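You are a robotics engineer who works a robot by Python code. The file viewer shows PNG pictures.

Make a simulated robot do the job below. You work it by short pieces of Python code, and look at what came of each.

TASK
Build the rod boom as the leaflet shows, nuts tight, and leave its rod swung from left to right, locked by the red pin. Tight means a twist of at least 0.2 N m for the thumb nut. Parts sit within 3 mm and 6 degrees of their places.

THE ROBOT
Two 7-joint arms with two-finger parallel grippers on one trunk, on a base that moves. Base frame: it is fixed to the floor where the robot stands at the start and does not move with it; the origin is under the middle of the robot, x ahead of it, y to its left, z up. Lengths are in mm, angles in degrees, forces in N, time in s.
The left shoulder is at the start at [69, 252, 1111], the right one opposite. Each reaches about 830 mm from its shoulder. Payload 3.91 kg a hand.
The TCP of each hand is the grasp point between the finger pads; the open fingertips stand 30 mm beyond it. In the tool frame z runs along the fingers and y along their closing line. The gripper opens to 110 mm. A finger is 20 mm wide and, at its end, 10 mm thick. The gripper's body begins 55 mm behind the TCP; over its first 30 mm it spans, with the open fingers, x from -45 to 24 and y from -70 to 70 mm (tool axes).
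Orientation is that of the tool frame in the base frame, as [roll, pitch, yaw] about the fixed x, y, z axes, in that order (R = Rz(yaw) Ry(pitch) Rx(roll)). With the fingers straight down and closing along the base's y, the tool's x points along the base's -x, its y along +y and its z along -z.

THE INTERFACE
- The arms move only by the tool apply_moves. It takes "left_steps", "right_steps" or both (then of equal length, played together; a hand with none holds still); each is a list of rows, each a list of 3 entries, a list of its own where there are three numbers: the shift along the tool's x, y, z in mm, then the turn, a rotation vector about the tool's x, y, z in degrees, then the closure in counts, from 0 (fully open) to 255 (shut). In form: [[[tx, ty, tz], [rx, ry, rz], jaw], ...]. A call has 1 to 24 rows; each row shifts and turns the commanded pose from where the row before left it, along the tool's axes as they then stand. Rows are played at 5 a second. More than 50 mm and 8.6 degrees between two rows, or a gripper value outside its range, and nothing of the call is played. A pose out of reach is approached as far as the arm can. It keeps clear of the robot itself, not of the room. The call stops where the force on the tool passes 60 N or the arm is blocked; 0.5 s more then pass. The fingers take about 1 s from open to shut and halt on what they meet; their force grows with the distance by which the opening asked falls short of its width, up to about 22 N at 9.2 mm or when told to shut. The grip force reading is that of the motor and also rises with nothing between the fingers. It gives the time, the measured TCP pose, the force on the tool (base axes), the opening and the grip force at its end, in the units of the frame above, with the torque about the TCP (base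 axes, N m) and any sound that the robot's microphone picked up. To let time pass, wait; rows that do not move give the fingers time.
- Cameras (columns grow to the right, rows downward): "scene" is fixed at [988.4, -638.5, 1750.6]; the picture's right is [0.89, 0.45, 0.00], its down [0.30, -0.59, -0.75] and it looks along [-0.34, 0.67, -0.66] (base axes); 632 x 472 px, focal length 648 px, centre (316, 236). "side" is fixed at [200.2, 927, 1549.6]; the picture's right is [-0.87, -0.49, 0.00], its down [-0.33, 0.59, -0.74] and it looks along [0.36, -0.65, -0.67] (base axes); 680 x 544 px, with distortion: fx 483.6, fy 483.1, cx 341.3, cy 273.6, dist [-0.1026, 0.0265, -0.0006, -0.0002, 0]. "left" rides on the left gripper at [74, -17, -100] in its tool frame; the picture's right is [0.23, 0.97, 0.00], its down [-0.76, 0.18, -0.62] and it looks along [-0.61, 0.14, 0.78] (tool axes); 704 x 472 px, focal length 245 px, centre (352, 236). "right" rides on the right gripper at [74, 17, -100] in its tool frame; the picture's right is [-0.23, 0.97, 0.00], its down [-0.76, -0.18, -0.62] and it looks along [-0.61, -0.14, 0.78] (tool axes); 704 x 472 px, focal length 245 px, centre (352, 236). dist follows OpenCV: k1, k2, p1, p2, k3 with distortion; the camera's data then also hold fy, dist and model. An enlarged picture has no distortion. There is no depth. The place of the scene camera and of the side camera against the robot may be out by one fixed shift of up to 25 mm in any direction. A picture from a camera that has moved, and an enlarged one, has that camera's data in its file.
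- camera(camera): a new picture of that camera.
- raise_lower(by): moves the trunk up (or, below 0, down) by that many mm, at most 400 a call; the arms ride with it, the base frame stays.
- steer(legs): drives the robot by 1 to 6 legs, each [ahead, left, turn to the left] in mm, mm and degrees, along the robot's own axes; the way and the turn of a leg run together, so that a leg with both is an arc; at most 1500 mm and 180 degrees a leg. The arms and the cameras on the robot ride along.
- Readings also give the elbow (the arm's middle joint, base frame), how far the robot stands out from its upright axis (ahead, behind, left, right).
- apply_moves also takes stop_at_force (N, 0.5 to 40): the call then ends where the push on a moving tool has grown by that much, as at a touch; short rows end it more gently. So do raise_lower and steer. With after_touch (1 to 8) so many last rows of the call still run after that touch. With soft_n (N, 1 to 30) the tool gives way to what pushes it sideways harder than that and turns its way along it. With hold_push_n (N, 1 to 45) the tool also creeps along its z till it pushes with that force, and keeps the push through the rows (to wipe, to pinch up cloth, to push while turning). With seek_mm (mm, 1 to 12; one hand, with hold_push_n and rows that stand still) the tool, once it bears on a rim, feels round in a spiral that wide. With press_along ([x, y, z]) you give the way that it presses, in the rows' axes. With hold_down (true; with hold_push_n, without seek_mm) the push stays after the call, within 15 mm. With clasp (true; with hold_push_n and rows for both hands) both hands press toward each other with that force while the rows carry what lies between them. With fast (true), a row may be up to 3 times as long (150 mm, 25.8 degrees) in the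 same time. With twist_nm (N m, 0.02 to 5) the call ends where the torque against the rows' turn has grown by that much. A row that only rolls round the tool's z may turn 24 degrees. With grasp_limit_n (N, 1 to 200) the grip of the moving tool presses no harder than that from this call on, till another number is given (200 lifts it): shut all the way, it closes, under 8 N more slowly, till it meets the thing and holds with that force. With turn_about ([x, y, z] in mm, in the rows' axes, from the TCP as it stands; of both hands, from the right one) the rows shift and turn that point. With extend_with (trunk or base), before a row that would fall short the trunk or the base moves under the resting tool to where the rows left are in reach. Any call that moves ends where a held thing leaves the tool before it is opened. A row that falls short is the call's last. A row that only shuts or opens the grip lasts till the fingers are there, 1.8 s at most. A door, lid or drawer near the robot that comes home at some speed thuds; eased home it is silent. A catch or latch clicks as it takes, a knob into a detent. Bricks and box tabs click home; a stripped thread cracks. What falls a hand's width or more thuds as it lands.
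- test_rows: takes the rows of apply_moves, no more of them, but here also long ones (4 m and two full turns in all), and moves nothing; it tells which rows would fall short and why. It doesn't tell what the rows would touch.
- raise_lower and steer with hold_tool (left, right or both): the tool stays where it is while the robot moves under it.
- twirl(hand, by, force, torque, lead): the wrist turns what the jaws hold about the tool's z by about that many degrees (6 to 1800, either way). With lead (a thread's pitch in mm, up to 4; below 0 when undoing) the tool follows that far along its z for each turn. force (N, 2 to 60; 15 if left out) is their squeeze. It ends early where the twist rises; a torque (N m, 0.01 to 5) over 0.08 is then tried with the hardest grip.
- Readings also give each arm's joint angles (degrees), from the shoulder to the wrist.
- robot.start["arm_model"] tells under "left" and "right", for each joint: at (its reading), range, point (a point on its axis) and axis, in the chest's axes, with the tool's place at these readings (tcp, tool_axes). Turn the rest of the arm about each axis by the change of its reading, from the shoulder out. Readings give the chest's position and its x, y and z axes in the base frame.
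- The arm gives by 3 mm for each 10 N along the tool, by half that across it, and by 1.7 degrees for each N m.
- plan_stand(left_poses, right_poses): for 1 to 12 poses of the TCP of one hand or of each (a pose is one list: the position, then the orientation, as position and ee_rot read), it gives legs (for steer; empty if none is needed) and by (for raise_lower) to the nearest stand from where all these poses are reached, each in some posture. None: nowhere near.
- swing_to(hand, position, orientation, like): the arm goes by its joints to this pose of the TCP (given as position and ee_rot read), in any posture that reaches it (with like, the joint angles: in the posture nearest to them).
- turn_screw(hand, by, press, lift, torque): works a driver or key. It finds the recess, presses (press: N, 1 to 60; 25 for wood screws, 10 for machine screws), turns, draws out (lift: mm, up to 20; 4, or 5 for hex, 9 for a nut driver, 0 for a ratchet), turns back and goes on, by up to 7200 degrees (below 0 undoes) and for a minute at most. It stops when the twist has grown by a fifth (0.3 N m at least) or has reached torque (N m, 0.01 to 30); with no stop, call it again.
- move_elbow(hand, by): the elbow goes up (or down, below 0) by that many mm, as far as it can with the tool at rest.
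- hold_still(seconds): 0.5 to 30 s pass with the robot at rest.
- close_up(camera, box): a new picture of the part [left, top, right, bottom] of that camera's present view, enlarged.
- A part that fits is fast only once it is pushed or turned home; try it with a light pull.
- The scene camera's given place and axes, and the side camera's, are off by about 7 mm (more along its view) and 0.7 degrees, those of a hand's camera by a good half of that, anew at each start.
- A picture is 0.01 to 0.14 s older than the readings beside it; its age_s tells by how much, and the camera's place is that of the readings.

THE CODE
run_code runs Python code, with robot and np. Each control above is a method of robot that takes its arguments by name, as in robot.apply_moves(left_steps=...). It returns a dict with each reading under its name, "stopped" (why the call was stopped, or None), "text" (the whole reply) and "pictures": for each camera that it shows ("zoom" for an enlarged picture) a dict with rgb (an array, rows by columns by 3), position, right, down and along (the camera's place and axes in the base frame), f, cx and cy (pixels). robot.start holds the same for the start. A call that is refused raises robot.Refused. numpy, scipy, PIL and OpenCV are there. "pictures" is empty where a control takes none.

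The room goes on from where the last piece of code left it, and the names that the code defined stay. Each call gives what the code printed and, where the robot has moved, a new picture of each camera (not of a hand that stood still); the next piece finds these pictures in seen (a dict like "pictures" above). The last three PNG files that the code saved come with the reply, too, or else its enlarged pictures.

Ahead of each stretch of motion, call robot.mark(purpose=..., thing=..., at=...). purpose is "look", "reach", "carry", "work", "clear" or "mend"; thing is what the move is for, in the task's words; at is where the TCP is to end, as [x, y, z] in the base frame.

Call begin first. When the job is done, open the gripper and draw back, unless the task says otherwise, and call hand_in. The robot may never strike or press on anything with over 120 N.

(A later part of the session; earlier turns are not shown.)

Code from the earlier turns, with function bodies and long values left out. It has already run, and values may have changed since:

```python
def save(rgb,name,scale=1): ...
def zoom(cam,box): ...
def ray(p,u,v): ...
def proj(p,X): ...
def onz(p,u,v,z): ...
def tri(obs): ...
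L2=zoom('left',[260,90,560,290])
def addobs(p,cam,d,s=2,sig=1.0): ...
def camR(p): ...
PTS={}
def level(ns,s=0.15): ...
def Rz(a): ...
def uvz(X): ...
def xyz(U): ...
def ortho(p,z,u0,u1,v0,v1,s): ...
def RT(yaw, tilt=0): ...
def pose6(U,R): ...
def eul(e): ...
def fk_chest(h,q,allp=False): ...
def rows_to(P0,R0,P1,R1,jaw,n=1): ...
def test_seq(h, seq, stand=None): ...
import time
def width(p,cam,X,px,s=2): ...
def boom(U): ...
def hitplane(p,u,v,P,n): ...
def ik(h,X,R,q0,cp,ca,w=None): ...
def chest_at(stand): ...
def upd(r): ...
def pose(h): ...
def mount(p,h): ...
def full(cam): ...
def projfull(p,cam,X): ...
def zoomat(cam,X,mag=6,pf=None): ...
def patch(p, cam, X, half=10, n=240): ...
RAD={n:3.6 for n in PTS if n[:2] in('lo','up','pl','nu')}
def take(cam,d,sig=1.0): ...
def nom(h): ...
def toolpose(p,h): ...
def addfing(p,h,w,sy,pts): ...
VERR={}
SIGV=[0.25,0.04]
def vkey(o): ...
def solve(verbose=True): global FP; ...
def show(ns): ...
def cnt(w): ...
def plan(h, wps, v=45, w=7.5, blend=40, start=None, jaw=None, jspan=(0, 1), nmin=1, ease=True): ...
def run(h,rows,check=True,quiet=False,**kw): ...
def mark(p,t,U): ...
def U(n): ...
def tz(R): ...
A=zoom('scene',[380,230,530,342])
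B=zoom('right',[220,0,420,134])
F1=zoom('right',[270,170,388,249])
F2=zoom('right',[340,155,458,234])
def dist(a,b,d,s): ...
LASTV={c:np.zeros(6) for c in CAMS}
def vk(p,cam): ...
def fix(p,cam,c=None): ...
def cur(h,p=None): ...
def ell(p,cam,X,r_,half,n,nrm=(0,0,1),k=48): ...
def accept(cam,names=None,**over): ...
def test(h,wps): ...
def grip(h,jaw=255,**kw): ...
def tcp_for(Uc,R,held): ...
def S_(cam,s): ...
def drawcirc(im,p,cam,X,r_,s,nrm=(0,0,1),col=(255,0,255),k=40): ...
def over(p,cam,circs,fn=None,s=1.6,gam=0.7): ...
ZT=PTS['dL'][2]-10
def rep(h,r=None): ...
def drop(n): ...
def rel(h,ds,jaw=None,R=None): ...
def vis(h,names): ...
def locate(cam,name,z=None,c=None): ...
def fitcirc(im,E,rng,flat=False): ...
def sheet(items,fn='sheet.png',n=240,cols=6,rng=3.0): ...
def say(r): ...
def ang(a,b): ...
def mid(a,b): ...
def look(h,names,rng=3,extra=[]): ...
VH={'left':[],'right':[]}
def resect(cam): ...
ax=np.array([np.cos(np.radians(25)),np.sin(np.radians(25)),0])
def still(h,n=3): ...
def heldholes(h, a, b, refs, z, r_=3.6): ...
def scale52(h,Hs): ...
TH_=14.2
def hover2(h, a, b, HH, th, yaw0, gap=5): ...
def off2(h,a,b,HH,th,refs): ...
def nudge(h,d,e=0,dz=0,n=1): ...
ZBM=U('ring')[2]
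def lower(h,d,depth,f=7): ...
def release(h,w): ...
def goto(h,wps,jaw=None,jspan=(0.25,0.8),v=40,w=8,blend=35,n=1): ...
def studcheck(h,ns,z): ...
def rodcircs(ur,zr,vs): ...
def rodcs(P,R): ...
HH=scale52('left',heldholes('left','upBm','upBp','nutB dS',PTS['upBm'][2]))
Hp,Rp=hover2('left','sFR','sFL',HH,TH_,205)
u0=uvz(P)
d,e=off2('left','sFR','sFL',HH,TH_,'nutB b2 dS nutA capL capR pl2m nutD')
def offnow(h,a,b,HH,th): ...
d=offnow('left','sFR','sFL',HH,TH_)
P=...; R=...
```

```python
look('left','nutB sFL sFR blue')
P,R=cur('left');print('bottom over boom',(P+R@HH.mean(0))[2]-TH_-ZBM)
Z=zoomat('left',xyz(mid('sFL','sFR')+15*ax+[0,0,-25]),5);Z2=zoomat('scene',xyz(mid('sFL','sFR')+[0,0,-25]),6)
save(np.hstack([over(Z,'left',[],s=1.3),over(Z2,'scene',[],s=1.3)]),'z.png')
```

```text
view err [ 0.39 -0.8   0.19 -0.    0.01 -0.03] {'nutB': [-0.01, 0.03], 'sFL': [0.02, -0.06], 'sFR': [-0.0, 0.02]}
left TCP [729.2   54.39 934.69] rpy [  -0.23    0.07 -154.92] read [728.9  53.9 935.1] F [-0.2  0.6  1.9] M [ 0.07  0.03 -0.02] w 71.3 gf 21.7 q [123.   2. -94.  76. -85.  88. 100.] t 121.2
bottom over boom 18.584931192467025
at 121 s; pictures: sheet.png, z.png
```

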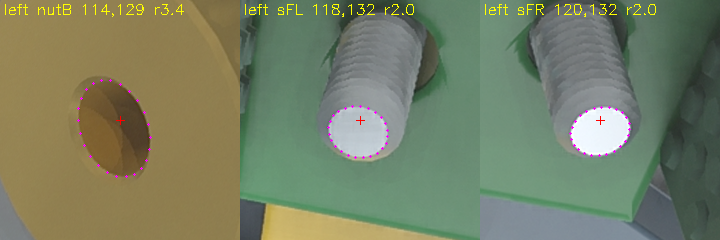

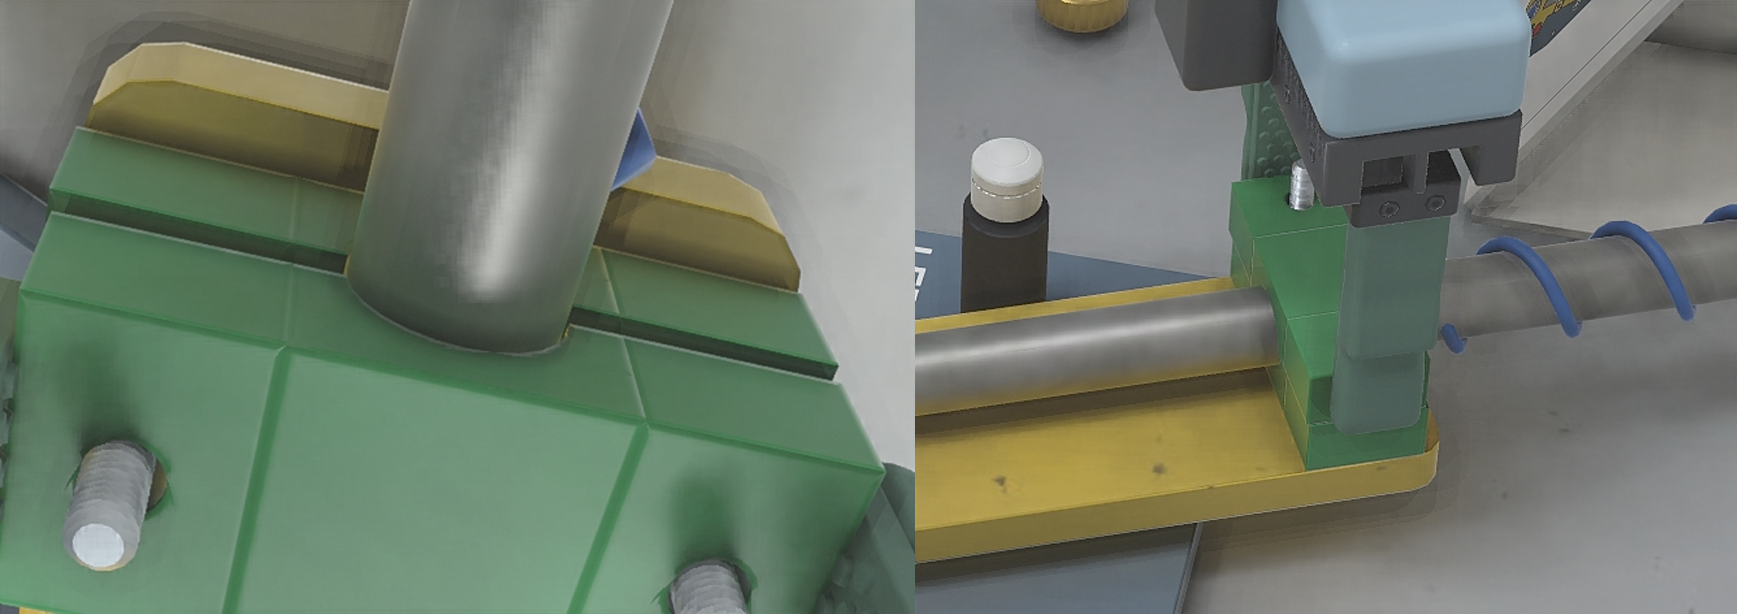

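```python
P,R=cur('left');u0=uvz(P);H=U('nutC');H[2]=925
mark('clear','upper saddle on the far studs',H)
release('left',84)
r=goto('left',[(u0+[0,0,52],R),([620,330,985],RT(185)),(H+[10,-15,45],RT(152)),(H,RT(150))],v=45,blend=30,jaw=cnt(42),jspan=(0.3,0.8))
look('right','upAn upAf nutA')
Rg=RT(ang('upAn','upAf')-90);G=mid('upAn','upAf');G[2]=ZT+32.5
mark('reach','second upper saddle',G)
r=run('right',plan('right',[(G+[0,0,30],Rg)],v=20,jaw=cnt(84)))
look('right','upAn upAf nutA')
Z2=zoomat('side',xyz([660,20,900]),5);save(Z2['rgb'],'z.png',1.8)
```

```text
left TCP [480.63 545.32 925.51] rpy [  0.4    0.09 150.05] read [480.4 545.  923.3] F [-0.1  0.1 -0.5] M [-0.02 -0.01  0.01] w 41.9 gf 0.0 q [124. 109. -95. 142. -90.  92.   3.] t 125.3
view err [-0.88 -0.91 -1.24  0.02 -0.02  0.02] {'upAn': [-0.03, -0.01], 'upAf': [0.01, -0.05], 'nutA': [0.01, 0.05]}
right TCP [ 609.46 -260.56  954.53] rpy [  0.18   0.09 -86.52] read [ 609.  -261.1  954.9] F [-0.   0.3 -0.7] M [ 0.02 -0.04 -0.01] w 87.3 gf 0.1 q [127.  79. -93. 126.  94. -93. 133.] t 125.3
right TCP [ 608.9  -261.39  914.02] rpy [  0.16   0.03 -86.48] read [ 609.5 -261.1  914.2] F [ 0.8 -0.2 -0.2] M [ 0.01 -0.01 -0.01] w 83.7 gf 0.1 q [122.  80. -96. 126.  89. -88. 133.] t 126.5
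view err [-0.72  0.14 -2.    0.   -0.01  0.  ] {'upAn': [-0.03, 0.01], 'upAf': [0.02, -0.02], 'nutA': [0.01, 0.01]}
right TCP [ 608.69 -260.96  915.47] rpy [  0.15   0.02 -86.47] read [ 609.5 -261.1  914.2] F [ 0.8 -0.2 -0.2] M [ 0.01 -0.01 -0.01] w 83.7 gf 0.1 q [122.  80. -96. 126.  89. -88. 133.] t 126.5
at 126 s; pictures: scene, right, left, side, sheet.png, z.png
```

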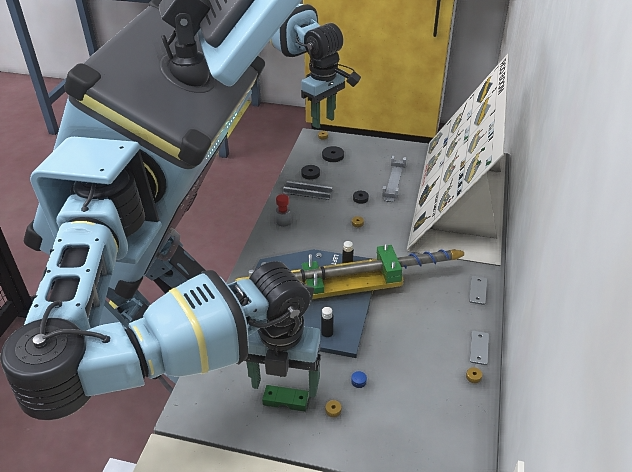

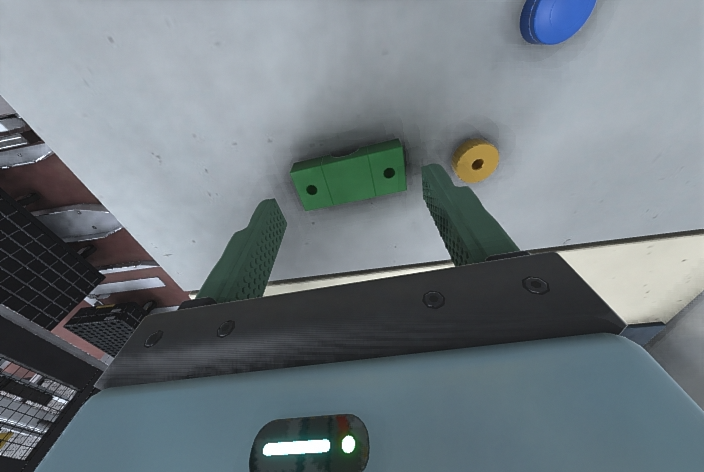

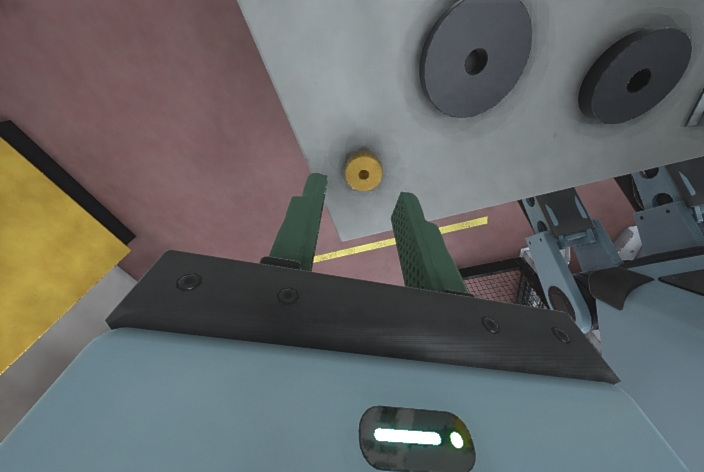

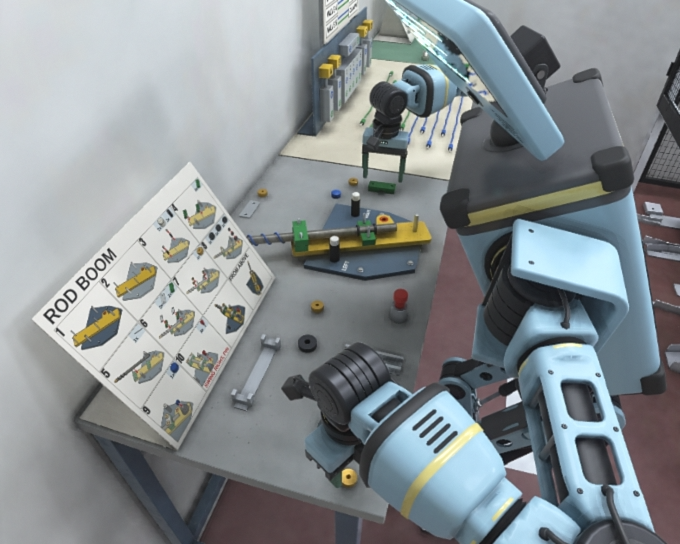

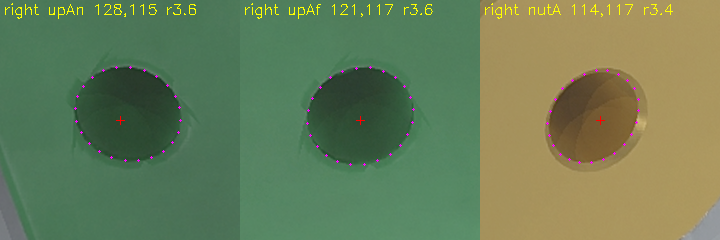

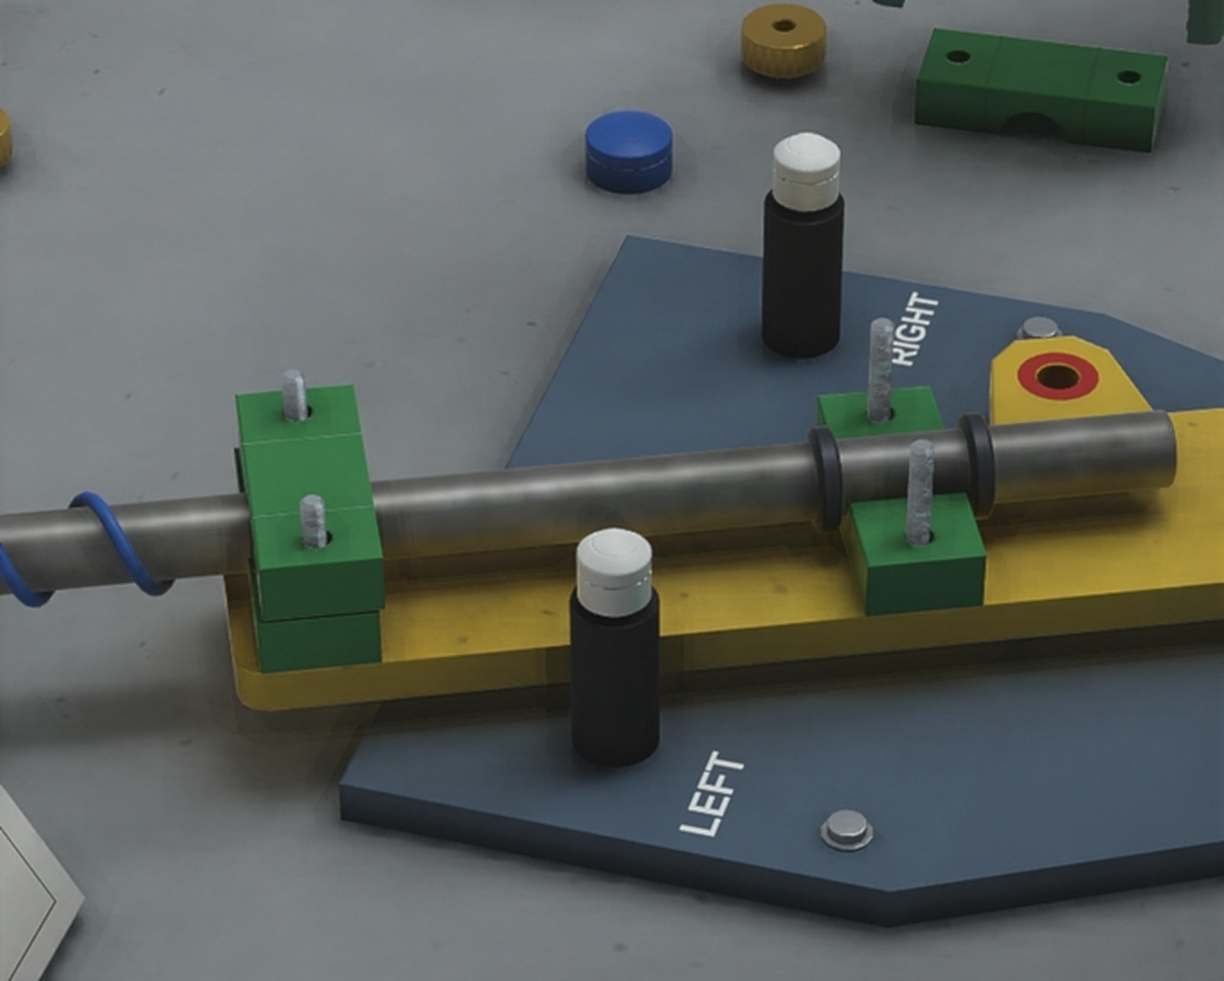

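```python
sheet(S_('side','sFL sFR sNL sNR ring')+S_('scene','sFL sFR sNL sNR'),fn='a.png',rng=2,cols=9,n=160)
r=run('right',plan('right',[(G,Rg)],v=8),stop_at_force=5)
assert not r['stopped']
r=grip('right');assert 68<r['right_grip_width']<73
HH=scale52('right',heldholes('right','upAn','upAf','nutA',PTS['upAn'][2]))
assert abs(HH[0,0]-HH[1,0])<1 and abs(HH[:,1].sum())<1
Hp,Rp=hover2('right','sNR','sNL',HH,TH_,25);P,R=cur('right');u0=uvz(P)
mark('carry','second upper saddle to the near studs',Hp+[0,0,-32])
r=goto('right',[(u0+[0,5,95],RT(-65)),([598,-110,990],RT(-10)),(Hp+[0,-6,24],Rp),(Hp,Rp)],v=40,w=8.3,n=2)
d,e=off2('right','sNR','sNL',HH,TH_,'ring b1 b2 b4 capR capL blue nutB nutD dM')
```

```text
right TCP [ 609.44 -260.47  884.42] rpy [  0.21   0.   -86.47] read [ 609.4 -260.7  884.2] F [-1.   0.5  0.7] M [-0.04  0.01 -0.02] w 83.7 gf 0.1 q [118.  79. -97. 125.  85. -84. 133.] t 128.2
right TCP [ 609.92 -260.57  884.92] rpy [ -0.31  -0.04 -85.98] read [ 609.6 -260.6  884.1] F [ 0.4 -1.  -0.4] M [ 0.01  0.04 -0.04] w 71.0 gf 22.0 q [118.  78. -97. 125.  85. -84. 132.] t 129.2
  STOP None {'right_mean force': [0.01, 0.05, -0.01]}
view err [ 0.53 -1.38 -0.5   0.01  0.01 -0.01] {'nutA': [0.0, -0.01]}
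holes in tool [[-0.07, -25.79, 18.06], [-0.27, 25.95, 17.79]] spacing 51.74
right TCP [589.36  -9.04 964.81] rpy [-0.22 -0.12 24.91] read [589.4  -9.7 965.6] F [-0.2 -0.4 -1.4] M [-0.02 -0.01  0.01] w 71.0 gf 21.8 q [125.  37. -89. 128.  97. -91.  66.] t 132.9
  STOP None {'right_mean force': [0.17, 0.07, -0.27]}
view err [ 0.32  0.62  0.6  -0.03 -0.13  0.02] {'ring': [0.0, 0.08], 'b2': [-0.05, -0.03], 'b4': [0.14, -0.75], 'capR': [-0.02, 0.11], 'blue': [-0.04, 0.02]}
right TCP [591.18  -8.34 964.39] rpy [-0.32 -0.14 24.82] read [589.4  -9.7 965.6] F [-0.2 -0.4 -1.4] M [-0.02 -0.01  0.01] w 71.0 gf 21.8 q [125.  37. -89. 128.  97. -91.  66.] t 132.9
holes now [[-0.44, -26.06, 18.42], [-0.48, 25.98, 18.14]]
offsets [-1.34  0.06  4.04] [-1.17  0.18  4.07]
shift [ 1.26 -0.12 -4.05] turn 0.23
at 133 s; pictures: scene, right, side, a.png, sheet.png
```

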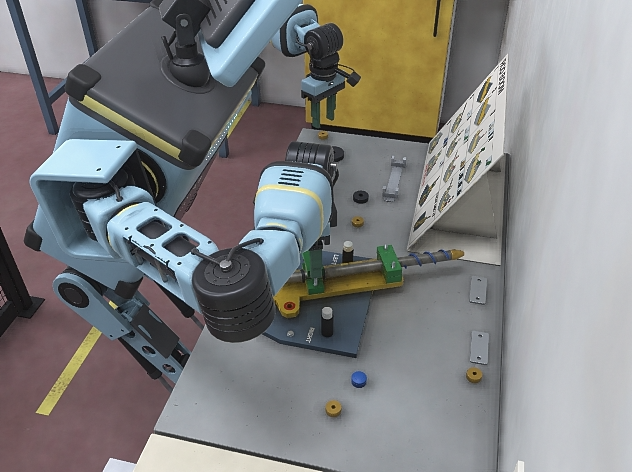

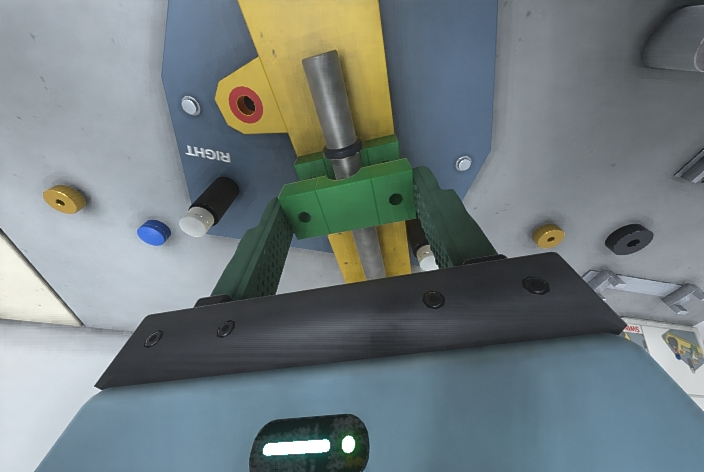

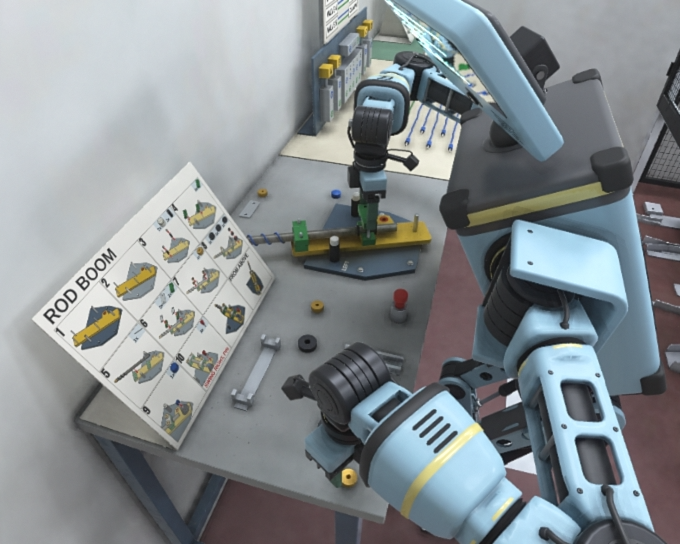

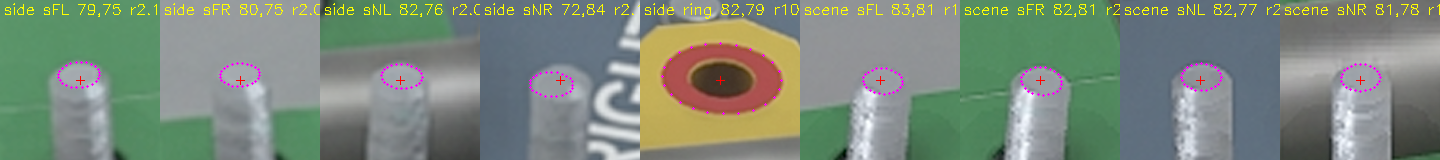

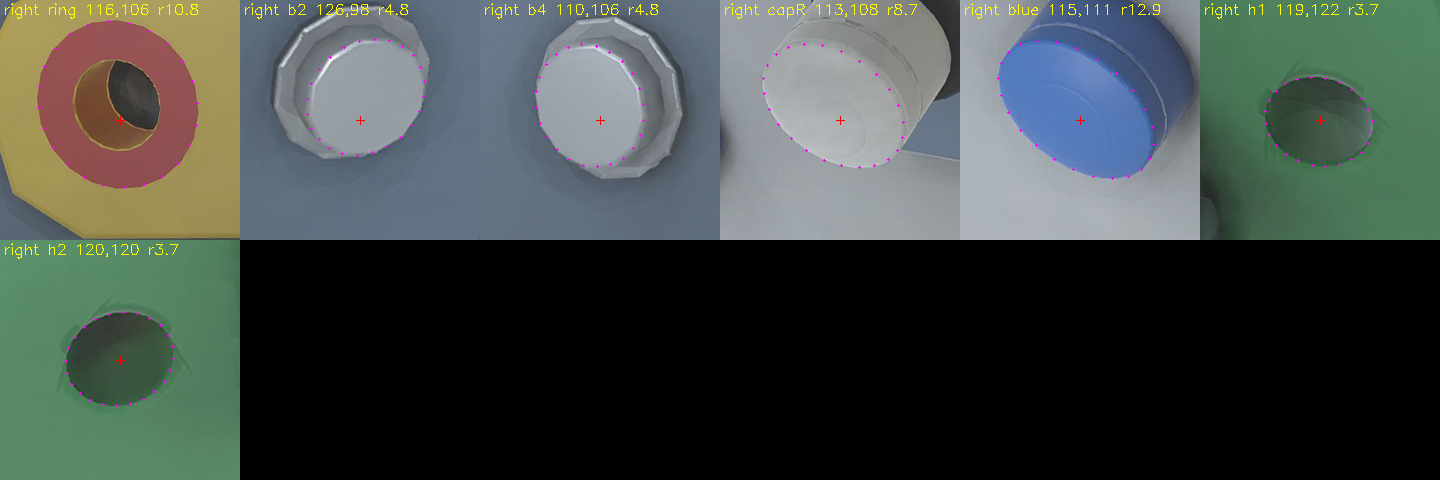

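```python
old={n:PTS[n].copy() for n in PTS}
t0=time.time();SIGV[:]=[1.2,0.12]
import io,contextlib
buf=io.StringIO()
with contextlib.redirect_stdout(buf): names,sd=solve()
print('\n'.join(l for l in buf.getvalue().split('\n') if 'view' not in l),time.time()-t0)
sh=np.mean([PTS[n]-old[n] for n in('sNL','sNR','sFL','sFR')],0);print('shift',sh)
print({n:(PTS[n]-old[n]-sh).round(2).tolist() for n in names if np.linalg.norm(PTS[n]-old[n]-sh)>0.25})
show('sNL sNR sFL sFR ring pv dL upAn pl1p pl1m pl2p pl2m nutA nutB nutC nutD blue pin capR'.split())
```

```text
scene [  0.03   1.87 -23.07   0.24  -0.6    0.2 ] [1.62 1.45 1.65 0.12 0.13 0.12]
side [  3.54 -15.89 -11.    -0.02  -0.05  -0.34] [1.5  1.51 1.57 0.12 0.13 0.13]
left [-4.94  1.77  2.19  0.29 -0.19  0.07] [0.14 0.41 0.57 0.04 0.04 0.04]
right [ 1.17  0.85  3.01 -0.12  0.22  0.07] [0.15 0.42 0.6  0.05 0.05 0.05]
rms px 0.37 mm 0.16 fing [ 9.78  0.94 29.42] 0.21
  big left b4 [-0.2  1.8] [-0.1  1.2]
  big right b4 [0.1 1.4] [0.1 1. ]
  big right cML [-0.9 -1.4] [-0.6 -0.9]
  big right blue [0.2 1.2] [0.2 1.1]
  big right wc2 [0. 1.] [0.  0.8]
 4.091891288757324
shift [-0.2331627  -0.03057203  0.31465805]
{'b4': [0.49, -0.18, 0.3], 'blue': [0.31, -0.22, -0.17], 'cFL': [-0.16, 0.33, 0.05], 'dL': [-0.36, 0.25, -0.2], 'dM': [-0.61, 0.3, -0.22], 'dS': [-0.2, 0.16, -0.15], 'loBm': [-0.3, 0.31, -0.1], 'loBp': [-0.36, 0.33, -0.09], 'nutA': [0.19, -0.21, -0.13], 'nutC': [-0.48, 0.27, -0.16], 'nutD': [0.33, 0.01, -0.17], 'pin': [-0.28, 0.02, -0.01], 'pl1m': [0.31, 0.25, -0.16], 'pl1p': [0.2, 0.22, -0.18], 'pl2m': [0.31, -0.0, -0.14], 'pl2p': [0.29, 0.05, -0.15], 'ring': [-0.03, -0.24, -0.12], 'slA': [-0.31, 0.15, -0.15], 'slB': [0.25, 0.09, -0.1], 'upAf': [0.17, -0.25, -0.08], 'upAn': [0.16, -0.25, -0.11], 'upBm': [-0.21, 0.26,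 -0.13], 'upBp': [-0.27, 0.23, -0.1]}
sNL [581.7  15.1 928.1]; sNR [603.7 -32.  928.2]; sFL [717.7  78.7 928.3]; sFR [739.8  31.5 928.3]; ring [566.6 -82.4 884.1]; pv [487.7 -57.3 931.6]; dL [524.8 467.3 861.8]; upAn [ 583.1 -262.5  866. ]; pl1p [905.4  99.2 853.9]; pl1m [905.4  47.2 853.8]; pl2p [915.2 -46.4 853.8]; pl2m [915.8 -98.4 853.8]; nutA [ 690.5 -263.2  864.8]; nutB [637.1 215.3 864.8]; nutC [481.  542.2 864.8]; nutD [ 909.2 -142.4  864.8]; blue [ 719.6 -194.4  863.5]; pin [475.3 189.6 916. ]; capR [ 644.8 -111.2  922.4]
at 133 s; pictures: none, as the robot has not moved
```

```python
ZT=PTS['dL'][2]-10;ZB=ZT+10;ZBM=PTS['ring'][2]
for n,p in(('capL','pL'),('capR','pR')): PTS[n]=PTS[p]+[0,0,5.2]
for h in('left','right'):
    VH[h]=[VERR[k] for k in VERR if k[0]==h];LASTV[h]=np.mean(VH[h],0);VH[h]=[LASTV[h].copy()]*3;print(h,LASTV[h].round(2))
def off2(h,a,b,HH,th,refs):
    P,R=cur(h);PTS['h1'],PTS['h2']=P+R@HH[0],P+R@HH[1]
    look(h,refs,extra=[(h,'h1'),(h,'h2')])
    P,R=cur(h);Hs=np.array([R.T@(locate(h,n,z=(P+R@HH[i])[2])-P) for i,n in enumerate(('h1','h2'))]);sp=np.linalg.norm(Hs[0]-Hs[1]);Hs=scale52(h,Hs);HH[:]=Hs;print('holes now',Hs.round(2).tolist(),round(sp,2))
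    W=[uvz(P+R@(x+[0,0,th])) for x in Hs];S=[U(a),U(b)]
    if np.linalg.norm(W[0]-S[0])>np.linalg.norm(W[0]-S[1]): S=S[::-1]
    print('offsets',(W[0]-S[0]).round(2),(W[1]-S[1]).round(2))
    d=(S[0]+S[1]-W[0]-W[1])/2;dh=W[1]-W[0];ds=S[1]-S[0]
    e=(np.degrees(np.arctan2(ds[1],ds[0])-np.arctan2(dh[1],dh[0]))+90)%180-90;print('shift',d.round(2),'turn',round(e,2));return d,e
r=nudge('right',d,e,-1.5)
d,e=off2('right','sNR','sNL',HH,TH_,'ring b2 b4 capR blue nutA')
if np.hypot(d[0],d[1])<0.9:
    r=lower('right',d,-d[2]+U('sNL')[2]-ZBM-17.0)
    P,R=cur('right');print('bottom over boom',(P+R@HH.mean(0))[2]-TH_-ZBM)
```

```text
left [-0.11  0.02  0.01  0.   -0.   -0.  ]
right [-0.07 -0.16 -0.23  0.   -0.   -0.  ]
view err [ 0.57 -0.37  0.41  0.04 -0.01  0.04] {'ring': [-0.02, 0.03], 'b2': [-0.04, -0.0], 'b4': [-0.04, -0.17], 'capR': [0.09, 0.13], 'blue': [-0.01, 0.17], 'nutA': [0.03, -0.22]}
right TCP [592.82  -8.75 962.85] rpy [-0.26 -0.09 25.31] read [591.   -9.9 963.6] F [ 0.1  0.2 -0.7] M [-0.02  0.    0.01] w 71.0 gf 22.0 q [125.  37. -89. 128.  97. -90.  66.] t 133.5
holes now [[-0.31, -26.09, 17.97], [-0.34, 26.05, 17.69]] 52.34
offsets [ 0.62 -0.27  2.63] [ 0.41 -0.28  2.7 ]
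shift [-0.51  0.28 -2.67] turn -0.21
right TCP [592.21  -9.47 935.58] rpy [-0.24 -0.21 25.25] read [591.6  -9.1 935. ] F [-0.8  0.3  0.6] M [ 0.01  0.02 -0.01] w 71.0 gf 22.0 q [122.  37. -92. 128.  92. -89.  66.] t 135.9
  STOP stopped in row 8 (right hand): the force on the tool changed by as much as was asked; the commanded pose now lies on the row's line, as far along as the tool got {'stopped in row 8 (right hand)': "the force on the tool changed by as much as was asked; the commanded pose now lies on the row's line, as far along as the tool got"}
bottom over boom 19.407213581821225
at 136 s; pictures: scene, right, side, sheet.png
```

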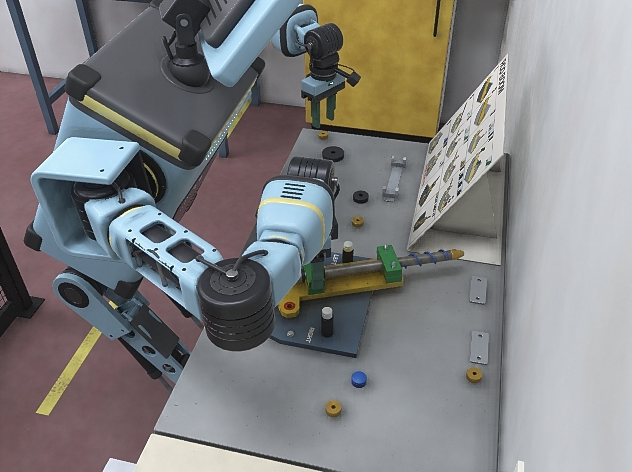

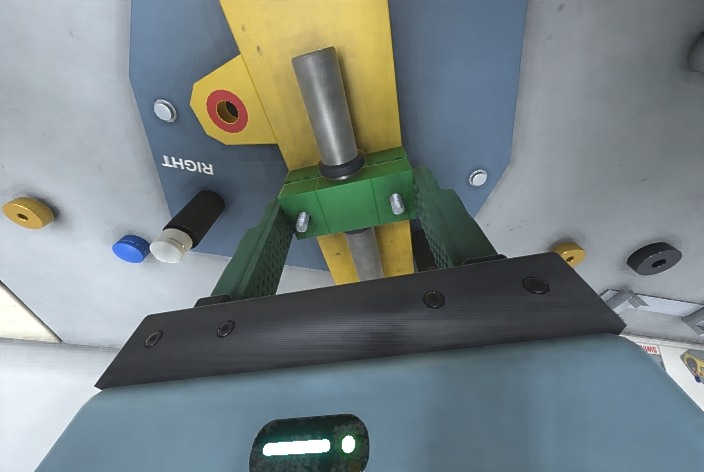

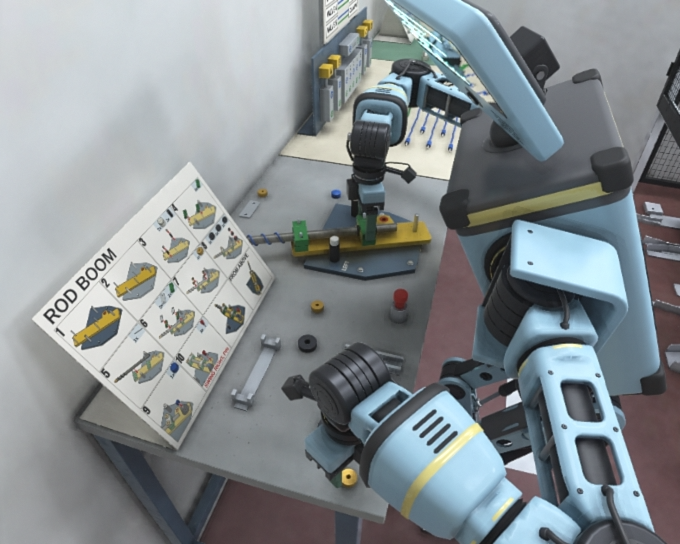

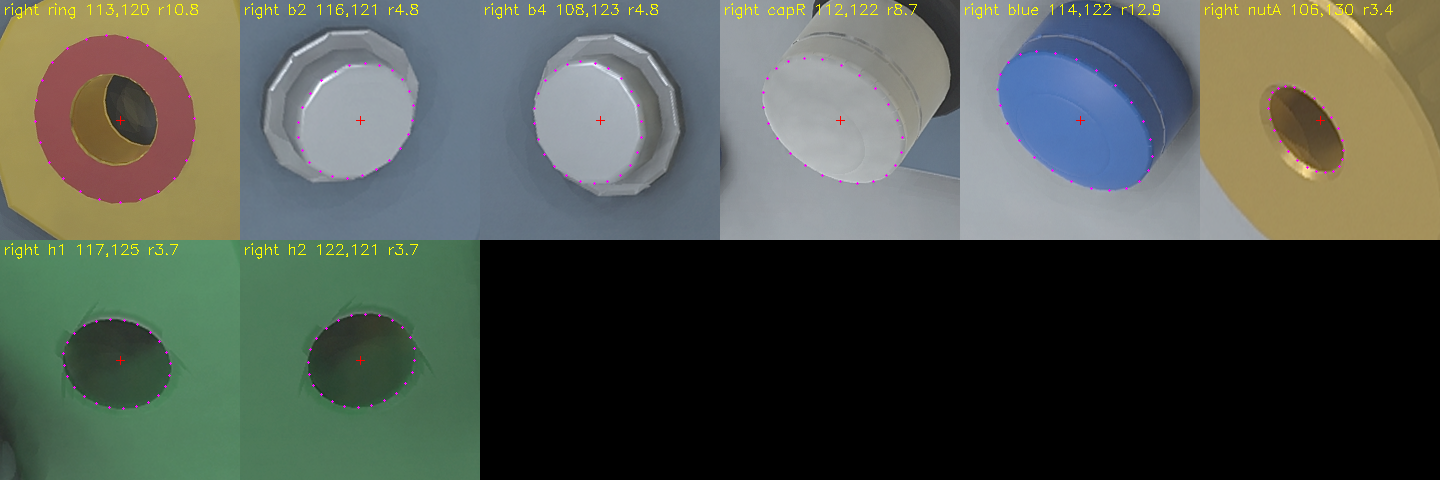

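```python
l2=fix(L2,'left');print('wall at floor',[uvz(onz(l2,u/2,v/2,0)).round(1) for u,v in[(1310,418),(1400,419)]])
a=fix(A,'scene');b=fix(B,'right')
sa=[(563,531),(662,525),(668,681),(405,829)];sb=[(82,318),(985,336),(1060,530),(693,665)]
print([uvz(onz(a,u/2,v/2,851)).round(1) for u,v in sa]);print([uvz(onz(b,u/1.6,v/1.6,851)).round(1) for u,v in sb])
for i,j in((0,1),(1,2),(2,3),(3,0)):
    X,e_=tri([(a,sa[i][0]/2,sa[i][1]/2),(b,sb[j][0]/1.6,sb[j][1]/1.6)]);print(uvz(X).round(2),np.round(e_,2))
f2=fix(F2,'right');f1=fix(F1,'right')
print('back edge',[uvz(onz(f1,u,v,851)).round(1) for u,v in[(400,222),(650,170),(400,244),(650,192)]])
W1=zoom('side',[0,380,230,544]);save(W1['rgb'],'a.png',1.5)
W2=zoomat('scene',xyz([925,-60,855]),6);save(W2['rgb'],'b.png',2)
```

```text
wall at floor [array([ 953.9, 1275. ,    0. ]), array([ 955.4, 1378.7,    0. ])]
[array([846.3,  51.3, 851. ]), array([868.4,  58.6, 851. ]), array([873.5,   9.6, 851. ]), array([821.1, -47.8, 851. ])]
[array([821.3, -46.4, 851. ]), array([846.1,  52.2, 851. ]), array([868.1,  59.3, 851. ]), array([873. ,  10.8, 851. ])]
[846.31  52.33 849.99] [0.03 0.03]
[868.43  59.41 850.15] [0.01 0.01]
[873.54  10.75 849.79] [0.08 0.08]
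[821.21 -46.81 849.87] [0.15 0.15]
back edge [array([952.5, -15.7, 851. ]), array([952.1,  25.9, 851. ]), array([956.9, -16.9, 851. ]), array([956.4,  25.3, 851. ])]
at 136 s; pictures: a.png, b.png
```

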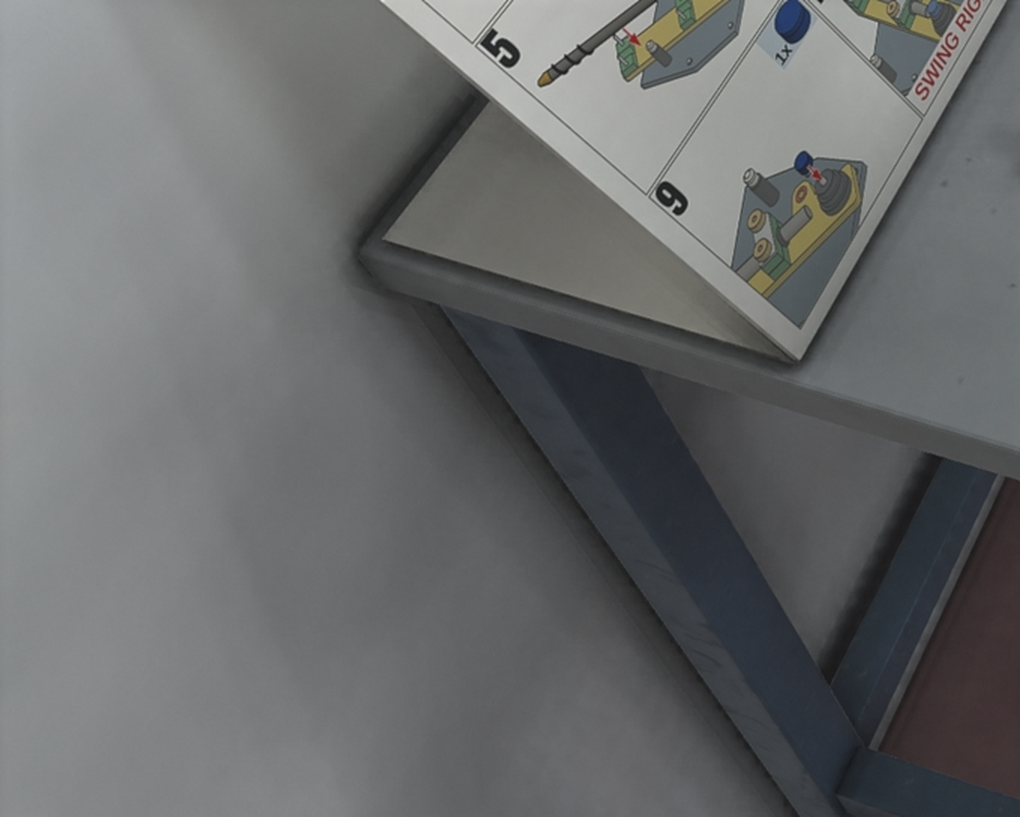

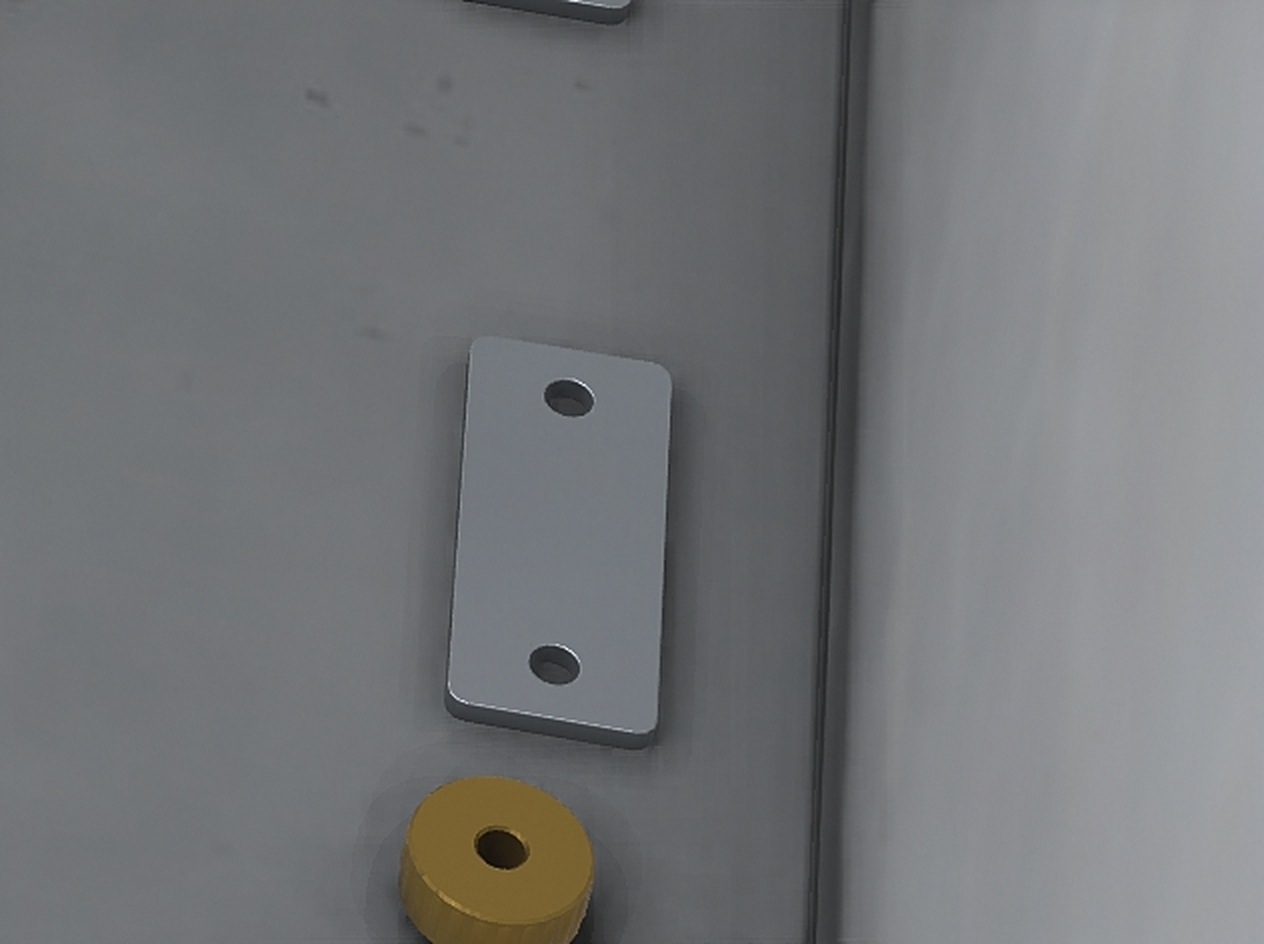

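```python
ZT=850.0;WALL=955
P,R=cur('right');u0=uvz(P)
def plate_pose(a,b,tilt,back=3.0,low=0.3):
    Rg=RT(ang(a,b)-90,tilt);tip=mid(a,b)+[-back,0,0];tip[2]=ZT+low+10*np.sin(np.radians(tilt));return tip-29.6*tz(Rg),Rg
G,Rg=plate_pose('pl2m','pl2p',7);H=G+[-7,0,26];print(G)
mark('reach','cover plate by the wall',G)
release('right',81)
r=goto('right',[(u0+[0,0,52],R),(H+[-45,0,60],RT(3,7)),(H,Rg)],v=32,blend=30)
look('right','pl2p pl2m nutD pl1m pl1p')
Z2=zoom('scene',[400,200,560,400]);save(Z2['rgb'],'z.png',1.8)
```

```text
[908.89251448 -72.46228584 880.89805952]
right TCP [903.91 -70.8  905.77] rpy [-0.18 -6.62  0.87] read [903.1 -71.4 906.5] F [ 0.3  0.1 -0.5] M [-0.01 -0.01 -0.04] w 81.0 gf 0.0 q [116.  18. -90.  53.  85. -83.  33.] t 139.6
view err [-0.29 -0.64 -0.21  0.03 -0.    0.04] {'pl2p': [-0.04, -0.1], 'pl2m': [0.05, -0.14], 'nutD': [-0.01, 0.14], 'pl1m': [-0.04, 0.03], 'pl1p': [0.05, 0.04]}
right TCP [903.37 -71.05 905.5 ] rpy [-0.16 -6.6   0.85] read [903.1 -71.4 906.5] F [ 0.3  0.1 -0.5] M [-0.01 -0.01 -0.04] w 81.0 gf 0.0 q [116.  18. -90.  53.  85. -83.  33.] t 139.6
at 140 s; pictures: scene, right, side, sheet.png, z.png
```

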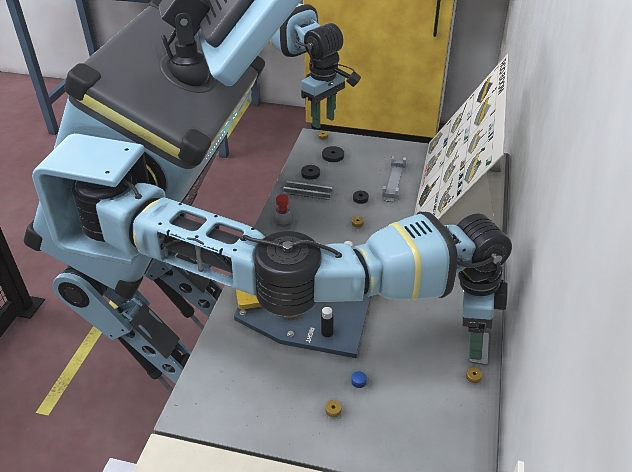

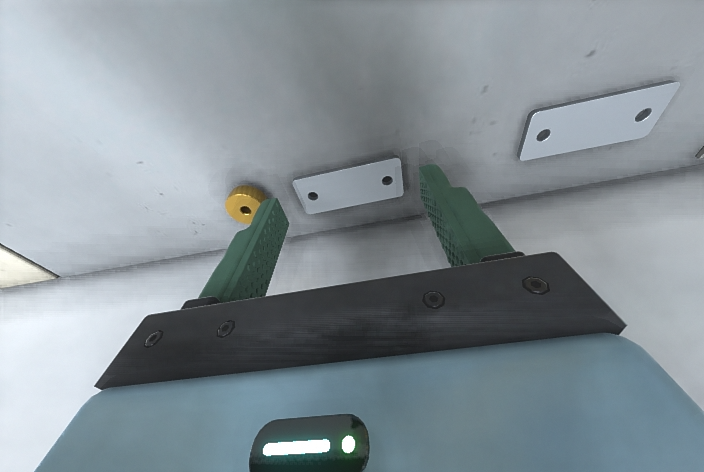

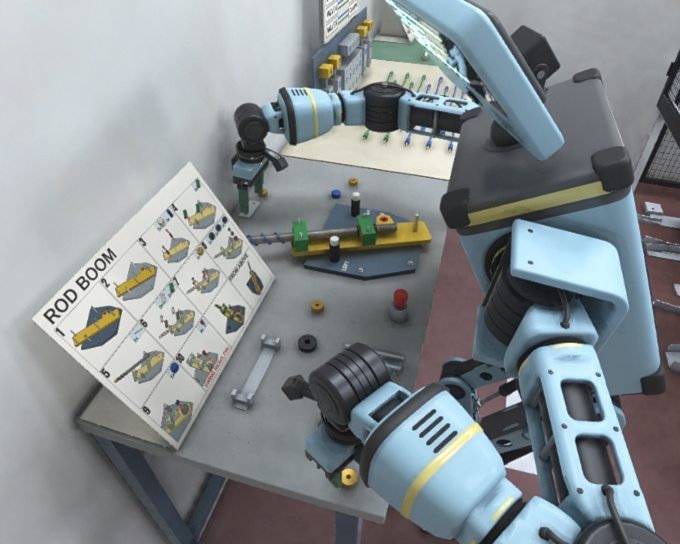

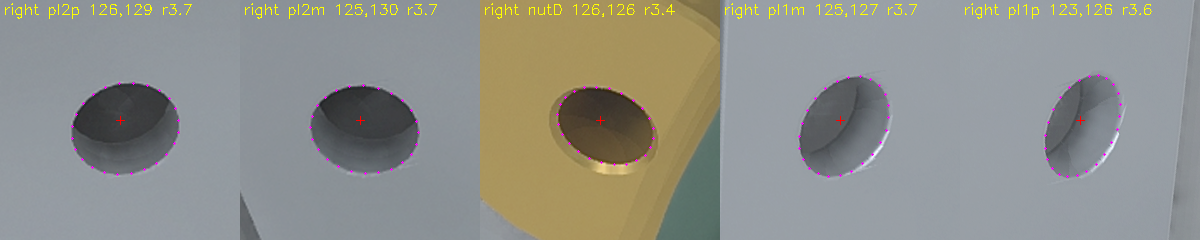

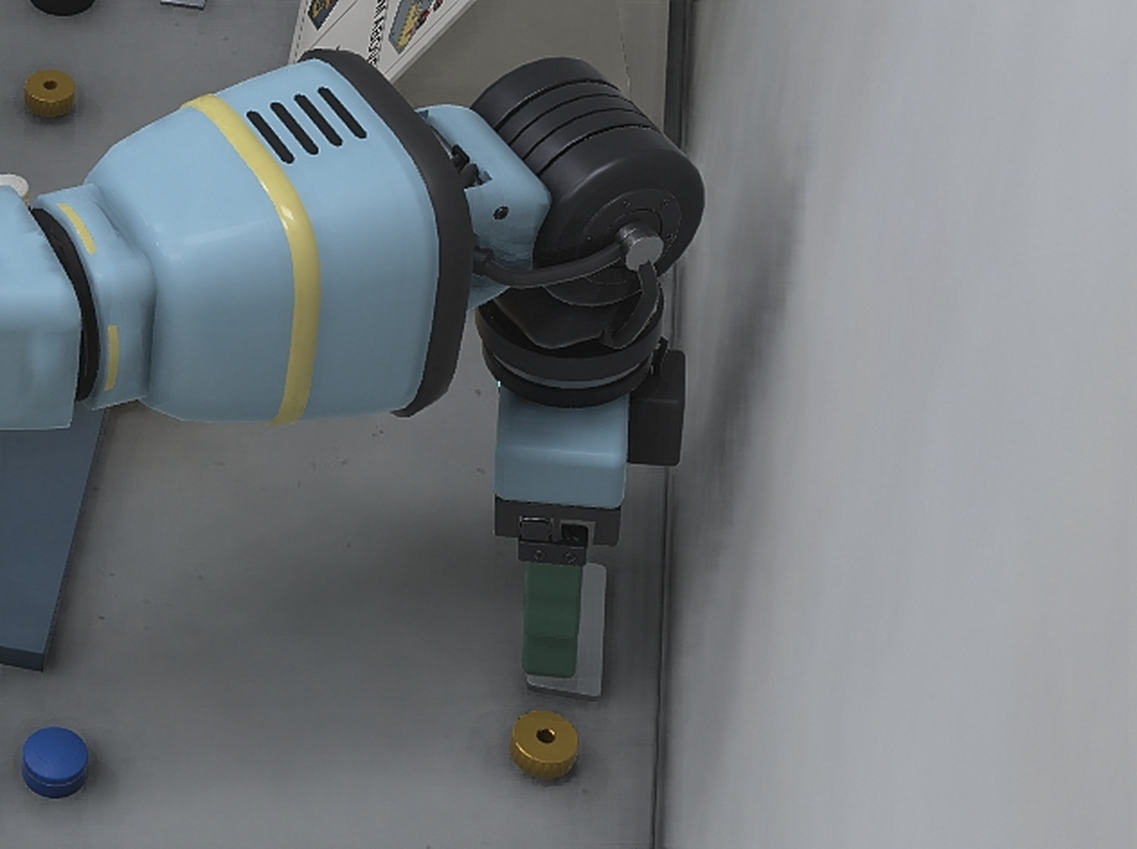

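```python
z=fix(Z2,'scene');nv=xyz([0,1,0])
pw=[uvz(hitplane(z,u/1.8,v/1.8,xyz([0,vv,0]),nv)).round(1) for u,v,vv in[(704,200,-92),(680,462,-88),(686,355,-88)]];print(pw)
assert max(p[0] for p in pw)+5.5<WALL-4
r=run('right',plan('right',[(G+[0,0,14],Rg),(G+[0,0,-1.5],Rg)],v=5,blend=3),stop_at_force=3)
look('right','pl2p pl2m nutD pl1m pl1p')
P,R=cur('right');print('low corners',[(P+R@np.array([10,s*40.5,29.6]))[2]-ZT for s in(-1,1)],'plate in tool',R.T@((PTS['pl2m']+PTS['pl2p'])/2-P))
```

```text
[array([ 924.7,  -92. , 1112. ]), array([940.4, -88. , 976.1]), array([ 932.6,  -88. , 1032.6])]
right TCP [908.23 -71.88 880.15] rpy [ 0.01 -7.21  0.83] read [907.6 -72.7 880.7] F [ 0.  -0.7  2.6] M [0.06 0.01 0.02] w 80.7 gf 0.1 q [116.  18. -93.  51.  86. -79.  33.] t 141.4
view err [-0.53  0.41 -0.27 -0.   -0.06  0.  ] {'pl2p': [0.04, -0.09], 'pl2m': [0.05, -0.11], 'nutD': [-0.08, 0.15], 'pl1m': [-0.03, 0.07]}
right TCP [908.42 -72.64 880.76] rpy [-0.04 -7.21  0.8 ] read [907.6 -72.7 880.7] F [ 0.  -0.7  2.6] M [0.06 0.01 0.02] w 80.7 gf 0.1 q [116.  18. -93.  51.  86. -79.  33.] t 141.4
low corners [np.float64(0.16268109640191142), np.float64(0.10676904560671119)] plate in tool [-3.6466634   0.14210315 27.5909285 ]
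at 141 s; pictures: scene, right, side, sheet.png
```

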